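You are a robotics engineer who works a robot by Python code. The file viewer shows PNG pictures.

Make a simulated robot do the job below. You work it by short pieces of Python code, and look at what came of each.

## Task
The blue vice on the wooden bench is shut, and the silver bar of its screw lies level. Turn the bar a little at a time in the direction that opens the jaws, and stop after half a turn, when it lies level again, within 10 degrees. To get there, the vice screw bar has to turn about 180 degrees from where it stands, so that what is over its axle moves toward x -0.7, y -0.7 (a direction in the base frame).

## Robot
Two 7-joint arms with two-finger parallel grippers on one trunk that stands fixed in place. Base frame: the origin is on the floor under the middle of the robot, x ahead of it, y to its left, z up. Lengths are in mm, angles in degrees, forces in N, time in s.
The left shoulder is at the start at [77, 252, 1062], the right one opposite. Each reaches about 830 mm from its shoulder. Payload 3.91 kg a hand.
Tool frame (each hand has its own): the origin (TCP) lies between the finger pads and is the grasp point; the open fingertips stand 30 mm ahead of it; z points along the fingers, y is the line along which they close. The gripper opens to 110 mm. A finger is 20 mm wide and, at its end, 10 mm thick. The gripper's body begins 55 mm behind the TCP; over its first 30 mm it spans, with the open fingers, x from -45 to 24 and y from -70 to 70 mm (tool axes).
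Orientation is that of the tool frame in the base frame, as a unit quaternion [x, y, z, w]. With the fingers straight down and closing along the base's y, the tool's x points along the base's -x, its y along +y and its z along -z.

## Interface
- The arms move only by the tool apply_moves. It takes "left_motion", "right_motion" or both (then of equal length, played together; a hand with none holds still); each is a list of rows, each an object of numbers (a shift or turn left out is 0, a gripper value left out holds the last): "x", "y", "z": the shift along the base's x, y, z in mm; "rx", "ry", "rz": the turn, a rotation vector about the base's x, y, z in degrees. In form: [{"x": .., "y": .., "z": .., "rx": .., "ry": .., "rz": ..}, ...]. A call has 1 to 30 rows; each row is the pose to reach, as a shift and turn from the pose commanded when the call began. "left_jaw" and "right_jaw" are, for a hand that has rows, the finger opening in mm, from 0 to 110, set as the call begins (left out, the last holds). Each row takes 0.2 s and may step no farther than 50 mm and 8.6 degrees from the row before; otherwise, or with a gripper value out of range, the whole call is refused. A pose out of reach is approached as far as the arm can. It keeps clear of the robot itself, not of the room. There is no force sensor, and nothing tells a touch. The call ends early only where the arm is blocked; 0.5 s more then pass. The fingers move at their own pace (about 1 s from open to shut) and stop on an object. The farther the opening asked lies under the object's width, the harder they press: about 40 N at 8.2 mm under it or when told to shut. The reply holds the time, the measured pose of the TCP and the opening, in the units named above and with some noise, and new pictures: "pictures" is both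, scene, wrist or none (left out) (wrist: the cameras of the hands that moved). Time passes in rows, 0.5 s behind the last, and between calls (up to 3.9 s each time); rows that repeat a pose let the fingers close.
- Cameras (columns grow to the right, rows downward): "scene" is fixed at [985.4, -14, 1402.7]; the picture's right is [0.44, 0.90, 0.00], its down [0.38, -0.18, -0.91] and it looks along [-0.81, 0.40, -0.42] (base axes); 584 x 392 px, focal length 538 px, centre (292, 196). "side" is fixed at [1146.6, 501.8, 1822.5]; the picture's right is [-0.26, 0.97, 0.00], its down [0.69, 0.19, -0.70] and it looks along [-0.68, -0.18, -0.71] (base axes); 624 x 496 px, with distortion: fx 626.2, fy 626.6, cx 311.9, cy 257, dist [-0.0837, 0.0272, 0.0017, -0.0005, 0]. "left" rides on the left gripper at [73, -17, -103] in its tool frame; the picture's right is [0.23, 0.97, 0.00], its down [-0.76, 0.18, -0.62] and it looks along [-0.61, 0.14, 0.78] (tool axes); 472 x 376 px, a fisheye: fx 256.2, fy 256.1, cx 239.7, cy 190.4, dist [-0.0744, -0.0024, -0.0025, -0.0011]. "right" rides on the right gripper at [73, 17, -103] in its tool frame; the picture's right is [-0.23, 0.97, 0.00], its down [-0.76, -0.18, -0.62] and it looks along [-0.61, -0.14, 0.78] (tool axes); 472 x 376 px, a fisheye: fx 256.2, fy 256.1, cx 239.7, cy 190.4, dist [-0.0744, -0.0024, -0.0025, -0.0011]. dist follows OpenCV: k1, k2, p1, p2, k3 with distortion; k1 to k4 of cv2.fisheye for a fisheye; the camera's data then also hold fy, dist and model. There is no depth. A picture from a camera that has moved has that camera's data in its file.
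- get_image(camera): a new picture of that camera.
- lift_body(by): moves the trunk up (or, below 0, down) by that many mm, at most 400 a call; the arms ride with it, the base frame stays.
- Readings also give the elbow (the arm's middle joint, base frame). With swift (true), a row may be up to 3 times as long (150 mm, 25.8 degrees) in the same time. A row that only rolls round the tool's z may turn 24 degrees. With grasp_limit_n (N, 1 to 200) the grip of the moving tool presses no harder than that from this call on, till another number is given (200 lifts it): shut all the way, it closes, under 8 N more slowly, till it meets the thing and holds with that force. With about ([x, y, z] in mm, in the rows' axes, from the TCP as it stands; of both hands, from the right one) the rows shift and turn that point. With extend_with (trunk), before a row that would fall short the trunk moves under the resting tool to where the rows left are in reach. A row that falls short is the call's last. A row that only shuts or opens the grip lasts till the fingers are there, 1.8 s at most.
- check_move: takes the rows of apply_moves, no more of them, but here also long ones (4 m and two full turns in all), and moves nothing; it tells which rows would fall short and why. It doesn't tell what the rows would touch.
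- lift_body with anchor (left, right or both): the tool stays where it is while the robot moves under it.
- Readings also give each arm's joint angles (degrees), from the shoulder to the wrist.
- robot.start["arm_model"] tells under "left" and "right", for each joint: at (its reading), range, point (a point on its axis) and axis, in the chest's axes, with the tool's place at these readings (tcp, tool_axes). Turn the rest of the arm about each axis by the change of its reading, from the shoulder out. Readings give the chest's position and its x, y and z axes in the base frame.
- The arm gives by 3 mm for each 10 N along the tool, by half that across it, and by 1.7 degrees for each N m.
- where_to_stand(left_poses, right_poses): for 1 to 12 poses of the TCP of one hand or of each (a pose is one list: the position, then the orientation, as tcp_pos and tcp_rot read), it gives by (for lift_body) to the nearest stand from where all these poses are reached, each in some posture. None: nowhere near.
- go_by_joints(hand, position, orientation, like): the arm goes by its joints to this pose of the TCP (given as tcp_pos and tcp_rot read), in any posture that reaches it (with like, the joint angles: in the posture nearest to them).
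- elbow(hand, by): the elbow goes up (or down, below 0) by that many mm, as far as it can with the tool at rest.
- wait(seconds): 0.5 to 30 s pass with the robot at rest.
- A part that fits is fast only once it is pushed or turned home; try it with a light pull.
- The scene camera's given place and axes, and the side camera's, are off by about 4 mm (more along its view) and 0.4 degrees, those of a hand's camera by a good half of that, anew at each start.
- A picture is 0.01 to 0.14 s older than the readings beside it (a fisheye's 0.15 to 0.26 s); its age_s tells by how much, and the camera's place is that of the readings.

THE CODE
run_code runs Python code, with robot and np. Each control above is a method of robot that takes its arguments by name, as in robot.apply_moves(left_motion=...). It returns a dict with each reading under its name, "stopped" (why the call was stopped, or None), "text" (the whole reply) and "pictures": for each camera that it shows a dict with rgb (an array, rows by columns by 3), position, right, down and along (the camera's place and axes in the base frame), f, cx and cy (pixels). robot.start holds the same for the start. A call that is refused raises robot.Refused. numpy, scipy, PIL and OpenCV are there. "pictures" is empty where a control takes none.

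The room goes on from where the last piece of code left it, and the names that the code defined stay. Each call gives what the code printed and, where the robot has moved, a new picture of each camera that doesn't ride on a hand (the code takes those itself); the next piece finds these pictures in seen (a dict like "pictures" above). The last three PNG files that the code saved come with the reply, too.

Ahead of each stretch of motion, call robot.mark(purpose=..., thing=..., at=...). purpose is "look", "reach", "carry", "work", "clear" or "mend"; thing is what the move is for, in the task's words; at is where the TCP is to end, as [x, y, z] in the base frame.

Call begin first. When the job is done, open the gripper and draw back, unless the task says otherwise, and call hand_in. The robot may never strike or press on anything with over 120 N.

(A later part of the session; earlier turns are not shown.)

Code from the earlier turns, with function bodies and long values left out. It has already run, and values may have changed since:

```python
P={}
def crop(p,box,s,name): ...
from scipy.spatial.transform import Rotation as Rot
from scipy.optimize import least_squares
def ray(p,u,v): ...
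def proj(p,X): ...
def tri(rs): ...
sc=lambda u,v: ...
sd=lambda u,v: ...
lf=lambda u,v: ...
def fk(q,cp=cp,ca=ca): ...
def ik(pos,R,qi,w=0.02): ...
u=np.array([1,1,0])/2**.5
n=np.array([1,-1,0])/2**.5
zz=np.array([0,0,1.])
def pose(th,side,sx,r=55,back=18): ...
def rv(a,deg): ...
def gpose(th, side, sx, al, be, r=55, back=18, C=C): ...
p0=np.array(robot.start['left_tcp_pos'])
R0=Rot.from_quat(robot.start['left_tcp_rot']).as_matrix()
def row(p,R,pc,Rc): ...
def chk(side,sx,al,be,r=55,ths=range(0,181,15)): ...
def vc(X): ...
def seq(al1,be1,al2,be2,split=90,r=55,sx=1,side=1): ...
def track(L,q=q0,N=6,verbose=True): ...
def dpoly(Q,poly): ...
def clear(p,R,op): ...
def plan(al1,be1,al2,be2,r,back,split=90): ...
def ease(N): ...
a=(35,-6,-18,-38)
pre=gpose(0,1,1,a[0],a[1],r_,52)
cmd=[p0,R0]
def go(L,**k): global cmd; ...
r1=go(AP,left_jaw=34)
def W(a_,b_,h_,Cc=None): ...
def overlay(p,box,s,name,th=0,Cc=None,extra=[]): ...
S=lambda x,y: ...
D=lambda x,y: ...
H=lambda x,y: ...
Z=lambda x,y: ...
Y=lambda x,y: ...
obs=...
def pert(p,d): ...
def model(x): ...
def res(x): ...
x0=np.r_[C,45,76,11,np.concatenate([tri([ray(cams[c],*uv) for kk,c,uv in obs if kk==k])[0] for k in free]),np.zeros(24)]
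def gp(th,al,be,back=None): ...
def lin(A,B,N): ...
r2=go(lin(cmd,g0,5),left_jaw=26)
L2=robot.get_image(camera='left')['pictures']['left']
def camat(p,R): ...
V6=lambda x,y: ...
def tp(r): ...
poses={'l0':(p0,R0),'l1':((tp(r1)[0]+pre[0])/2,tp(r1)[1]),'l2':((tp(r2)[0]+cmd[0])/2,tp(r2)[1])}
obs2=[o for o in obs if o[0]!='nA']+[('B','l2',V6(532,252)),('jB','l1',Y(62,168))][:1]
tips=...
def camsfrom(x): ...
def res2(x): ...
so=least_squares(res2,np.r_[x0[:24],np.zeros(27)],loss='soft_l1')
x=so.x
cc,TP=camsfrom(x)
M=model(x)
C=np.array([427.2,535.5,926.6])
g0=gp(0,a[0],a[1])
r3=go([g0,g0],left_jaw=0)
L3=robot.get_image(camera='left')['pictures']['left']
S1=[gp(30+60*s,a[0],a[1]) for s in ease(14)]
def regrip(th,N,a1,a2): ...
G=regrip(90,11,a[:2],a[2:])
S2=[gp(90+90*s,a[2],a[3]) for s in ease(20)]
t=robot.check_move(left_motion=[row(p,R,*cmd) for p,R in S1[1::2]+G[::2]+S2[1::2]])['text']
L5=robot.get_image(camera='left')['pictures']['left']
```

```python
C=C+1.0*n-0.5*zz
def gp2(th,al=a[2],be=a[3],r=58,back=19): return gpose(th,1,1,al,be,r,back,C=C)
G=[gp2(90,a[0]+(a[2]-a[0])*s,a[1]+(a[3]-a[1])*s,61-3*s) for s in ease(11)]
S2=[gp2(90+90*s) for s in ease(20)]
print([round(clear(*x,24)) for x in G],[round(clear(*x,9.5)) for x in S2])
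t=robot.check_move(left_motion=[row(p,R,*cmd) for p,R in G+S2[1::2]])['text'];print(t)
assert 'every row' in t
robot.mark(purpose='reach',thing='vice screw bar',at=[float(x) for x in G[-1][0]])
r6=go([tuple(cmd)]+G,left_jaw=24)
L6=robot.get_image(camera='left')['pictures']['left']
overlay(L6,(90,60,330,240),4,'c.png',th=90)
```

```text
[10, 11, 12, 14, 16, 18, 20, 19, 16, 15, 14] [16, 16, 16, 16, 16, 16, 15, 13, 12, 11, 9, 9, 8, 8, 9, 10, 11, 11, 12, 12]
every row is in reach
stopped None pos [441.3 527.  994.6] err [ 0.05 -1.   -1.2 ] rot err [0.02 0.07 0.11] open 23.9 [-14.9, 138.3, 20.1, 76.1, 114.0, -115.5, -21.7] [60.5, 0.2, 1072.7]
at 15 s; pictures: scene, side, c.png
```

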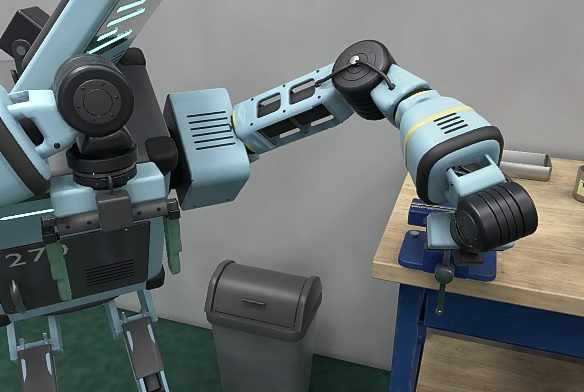

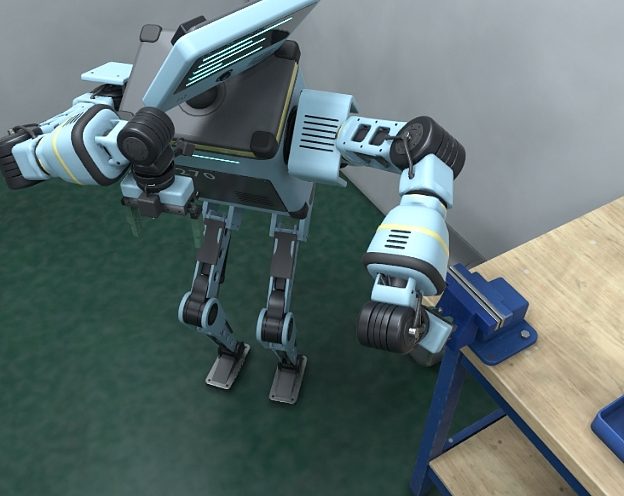

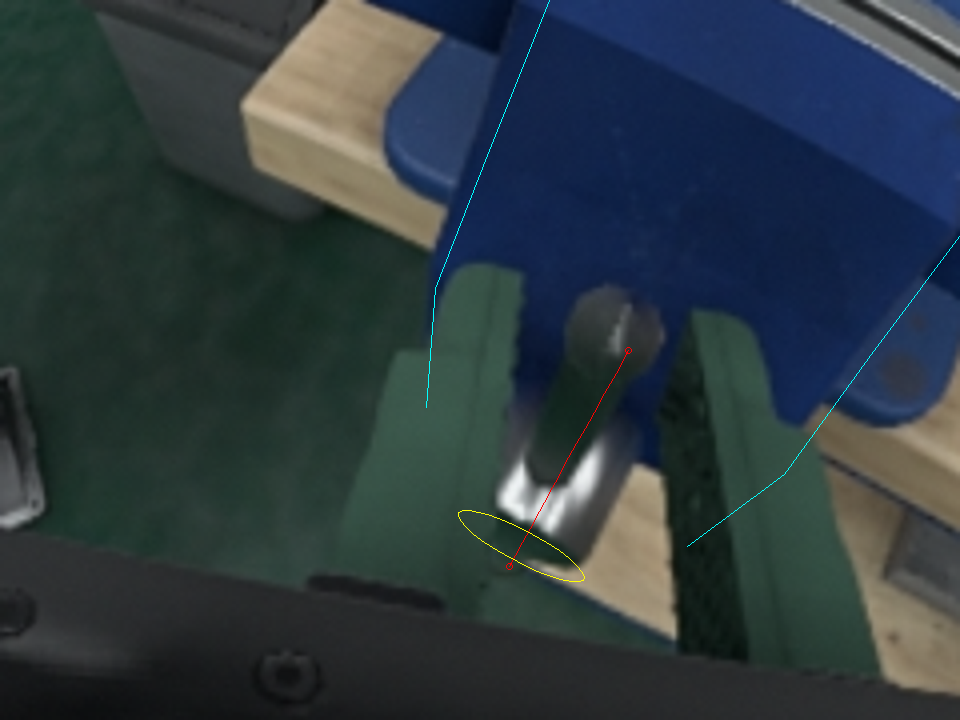

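```python
robot.mark(purpose='reach',thing='vice screw bar',at=[float(x) for x in cmd[0]])
r7=go([tuple(cmd)],left_jaw=0)
L7=robot.get_image(camera='left')['pictures']['left']
crop(L7,(90,60,330,240),4,'b.png')
if 7<r7['left_opening']<14:
    robot.mark(purpose='work',thing='vice screw bar',at=[float(x) for x in S2[-1][0]])
    r8=go(S2)
    L8=robot.get_image(camera='left')['pictures']['left']
    overlay(L8,(90,60,330,240),4,'c.png',th=180)
    SC8=robot.get_image(camera='scene')['pictures']['scene']
    overlay(SC8,(380,180,520,300),7,'a.png',th=180)
```

```text
stopped None pos [441.4 526.8 994.7] err [ 0.15 -1.2  -1.1 ] rot err [-0.   -0.03  0.1 ] open 9.3 [-14.9, 138.3, 20.1, 76.2, 114.0, -115.5, -21.6] [60.5, 0.1, 1072.7]
stopped None pos [390.5 474.1 931.9] err [ 1.81 -1.34  1.17] rot err [ 0.03 -0.47 -0.21] open 9.3 [-15.7, 144.2, 15.3, 126.3, 75.8, -109.1, 89.2] [61.0, 0.0, 1073.6]
at 20 s; pictures: scene, side, b.png, c.png, a.png
```

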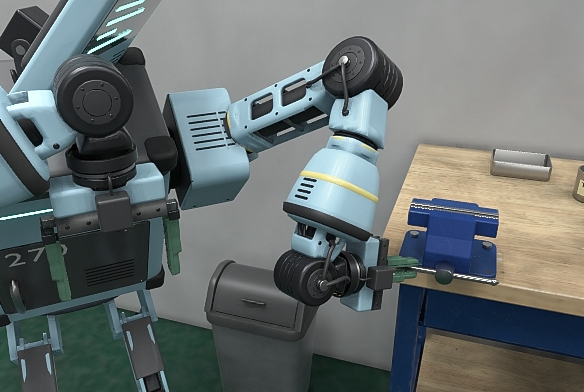

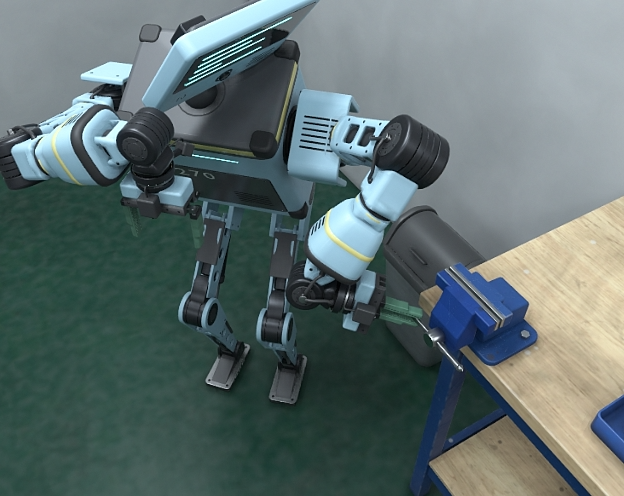

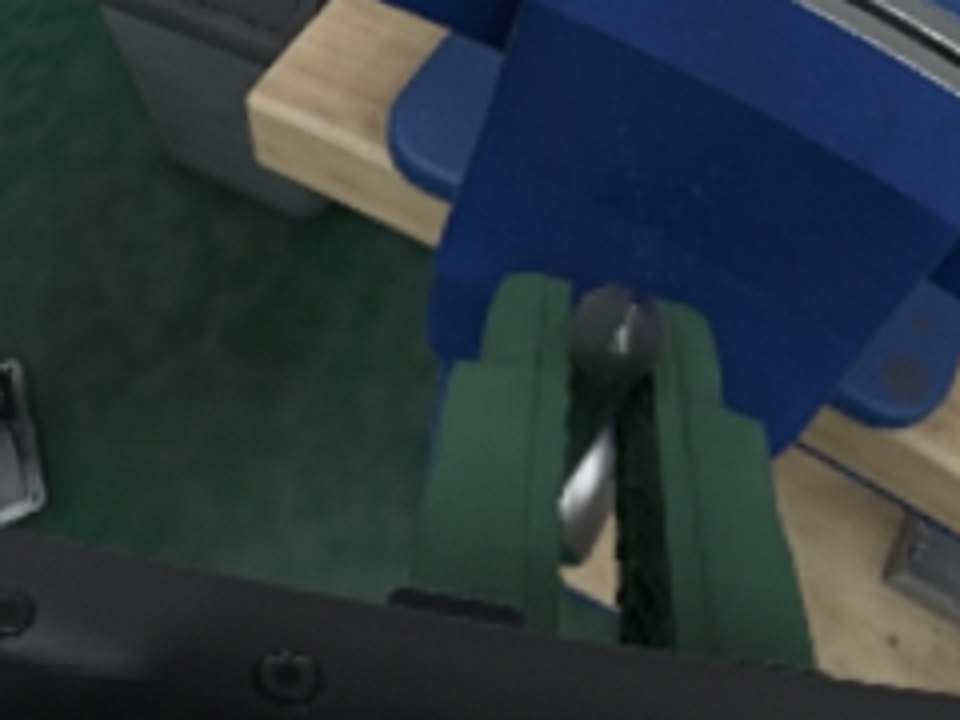

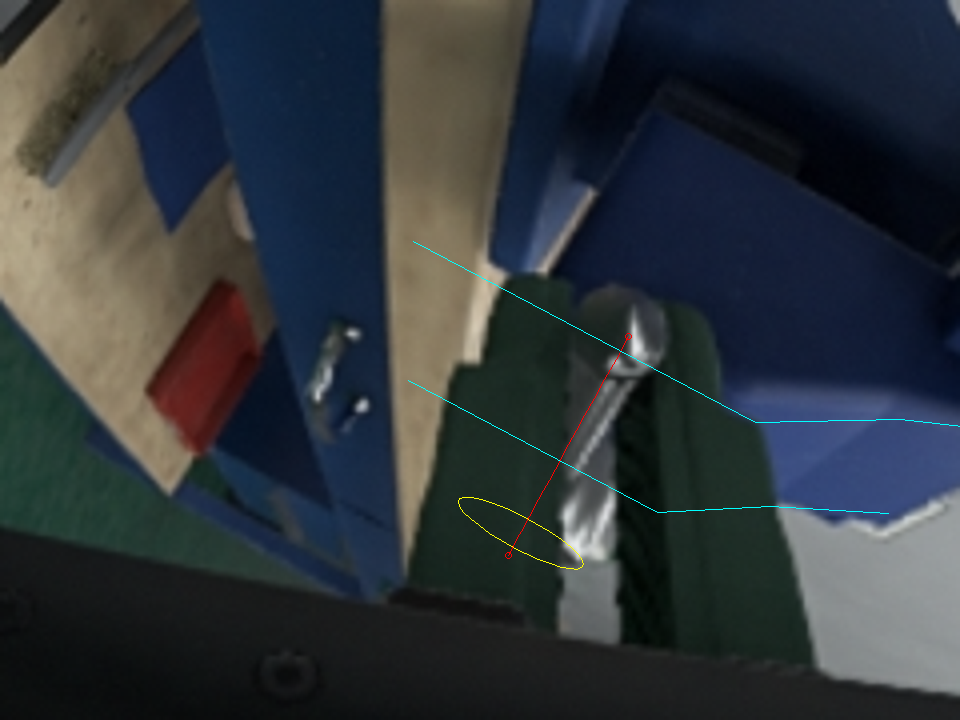

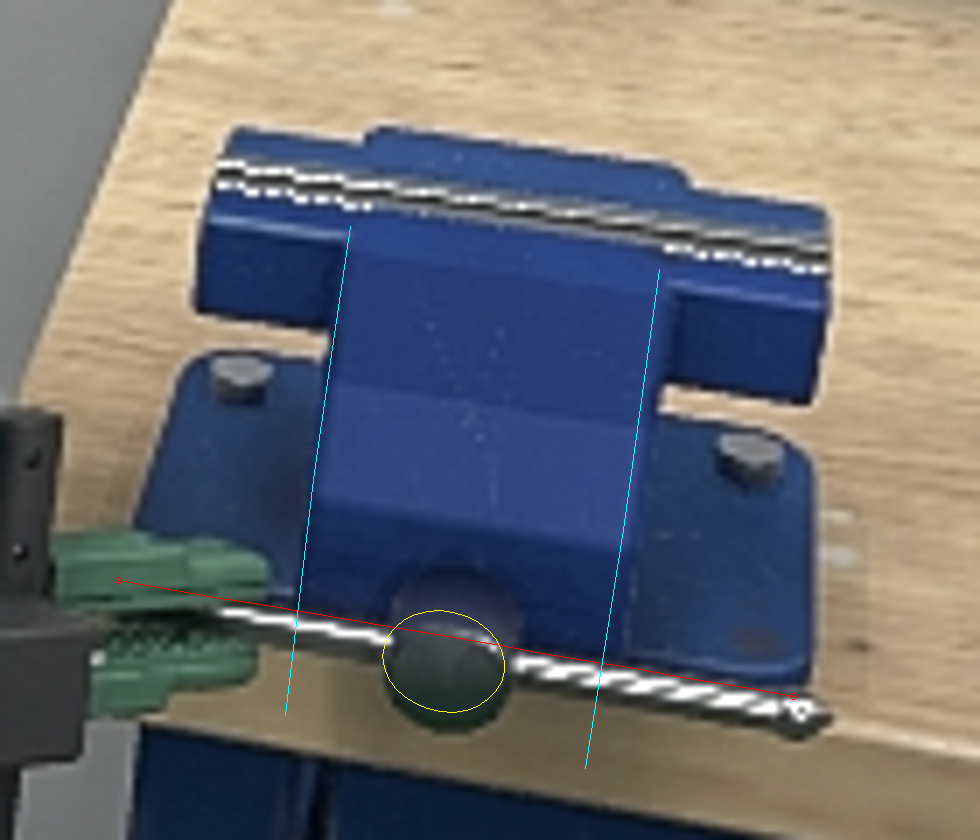

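```python
pc,Rc=cmd
o1=(pc-32*Rc[:,2]+np.array([0,0,4]),Rc)
ax=np.cross(Rc[:,2],-zz);ax/=np.linalg.norm(ax)
o2=(np.array([385,400,1020.]),rv(ax,25)@Rc)
A1=lin(cmd,o1,4);A2=lin(o1,o2,8)
print([round(clear(*x,36)) for x in A1],[round(clear(*x,110)) for x in A2])
# distance of the lower/upper finger from the bar on the way out
def dbar(p,R,op):
    F=np.array([[x,s*(op/2+y),z] for x in(-10,10) for s in(-1,1) for y in(0,12) for z in(30,15,0,-20)])@R.T+p-C
    t=np.clip(F@u,-82,82);return np.linalg.norm(F-t[:,None]*u,axis=1).min()-6
print([round(dbar(*x,36)) for x in A1],[round(dbar(*x,min(110,36+20*i))) for i,x in enumerate(A2)],[round(dbar(*x,110)) for x in A2])
t=robot.check_move(left_motion=[row(p,R,*cmd) for p,R in A1+A2])['text'];print(t)
assert 'every row' in t and min(dbar(*x,110) for x in A2)>10
robot.mark(purpose='clear',thing='vice screw bar',at=[float(x) for x in o2[0]])
r9=go([tuple(cmd)]+A1,left_jaw=36)
r10=go(A2,left_jaw=110)
F1=robot.get_image(camera='scene')['pictures']['scene'];F2=robot.get_image(camera='side')['pictures']['side']
crop(F1,(380,180,520,300),7,'a.png');crop(F2,(395,250,555,390),6,'b.png')
```

```text
[16, 25, 34, 41] [39, 42, 45, 50, 56, 63, 71, 74]
[11, 10, 10, 12] [13, 22, 34, 47, 60, 71, 84, 90] [44, 42, 44, 51, 60, 71, 84, 90]
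every row is in reach
stopped None pos [391.2 443.2 941.6] err [-0.52 -1.35 -0.92] rot err [-0.02  0.1  -0.2 ] open 36.3 [-16.2, 147.2, 20.0, 127.1, 81.5, -111.3, 90.3] [60.5, 0.4, 1073.6]
stopped None pos [ 383.4  400.7 1019.8] err [-1.6  0.7 -0.2] rot err [-0.4  -0.12 -0.29] open 110.1 [3.2, 135.9, 32.2, 129.3, 96.5, -107.9, 75.2] [59.6, 0.0, 1074.5]
at 24 s; pictures: scene, side, a.png, b.png
```

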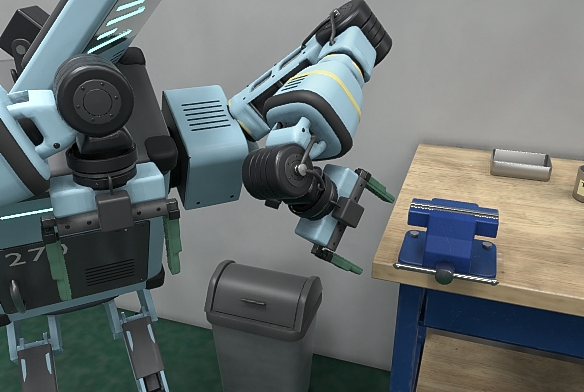

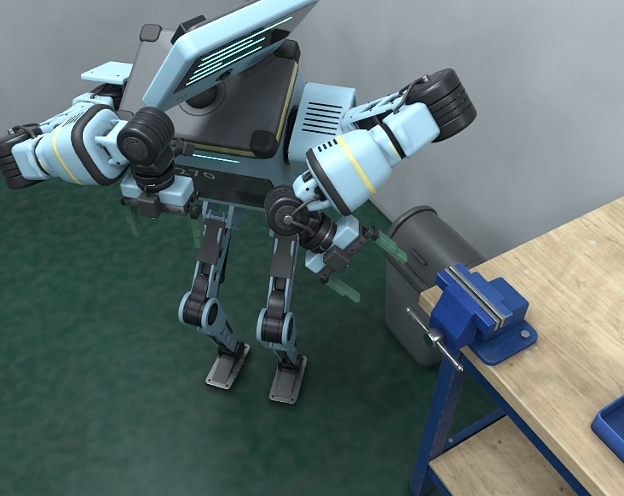

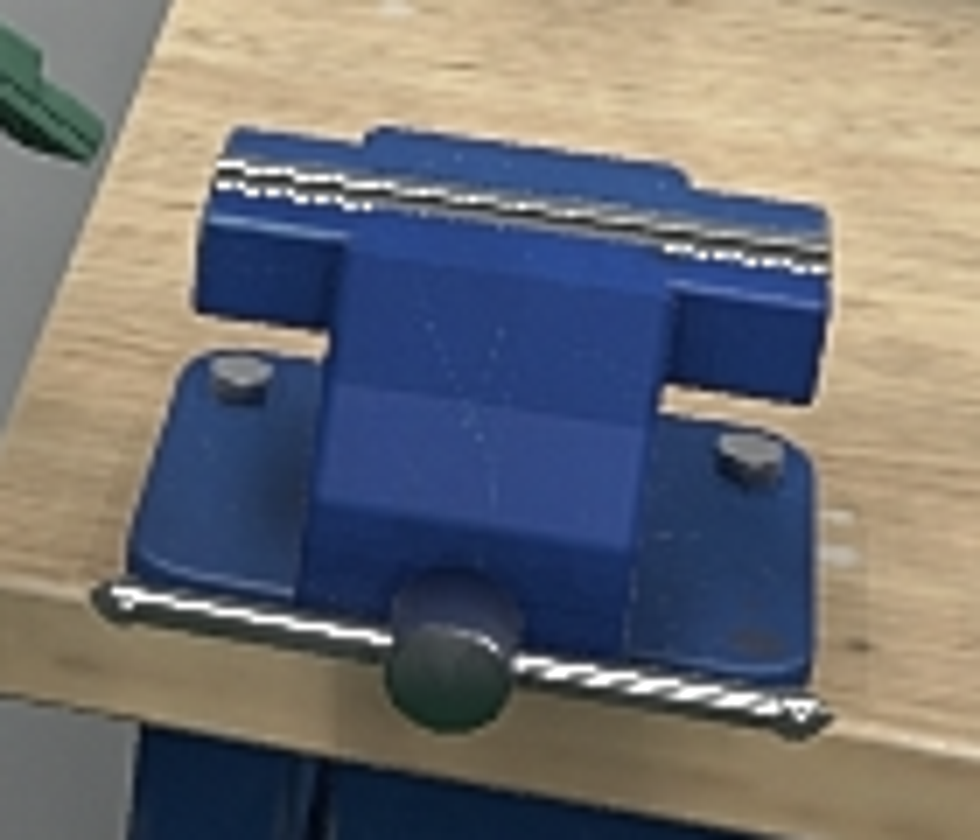

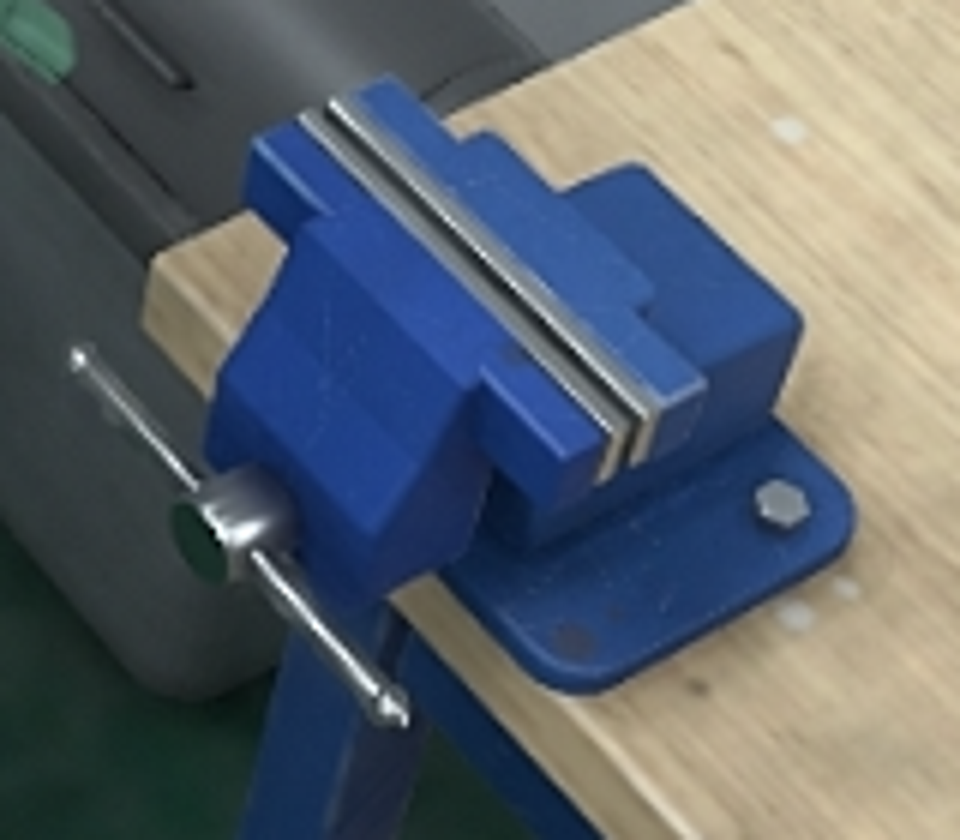

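```python
for name,(Aa,Bb) in {'start':((sc(117,592),sd(88,357)),(sc(803,712),sd(398,704))),'end':((sc(115,601),sd(81,360)),(sc(801,718),sd(389,707)))}.items():
    XA=tri(Aa)[0];XB=tri(Bb)[0];d=XB-XA
    print(name,XA,XB,'tilt',np.degrees(np.arcsin(d[2]/np.linalg.norm(d))),'along axle',((XA+XB)/2)@n)
```

```text
start [373.02 481.74 922.24] [482.51 589.21 924.04] tilt 0.671322760233882 along axle -76.16064401554716
end [374.51 479.9  921.41] [484.32 586.77 924.22] tilt 1.0521078113058615 along axle -73.47803902507434
at 24 s; pictures: none, as the robot has not moved
```

Request:
hand_in()

```text
Handed in.
```

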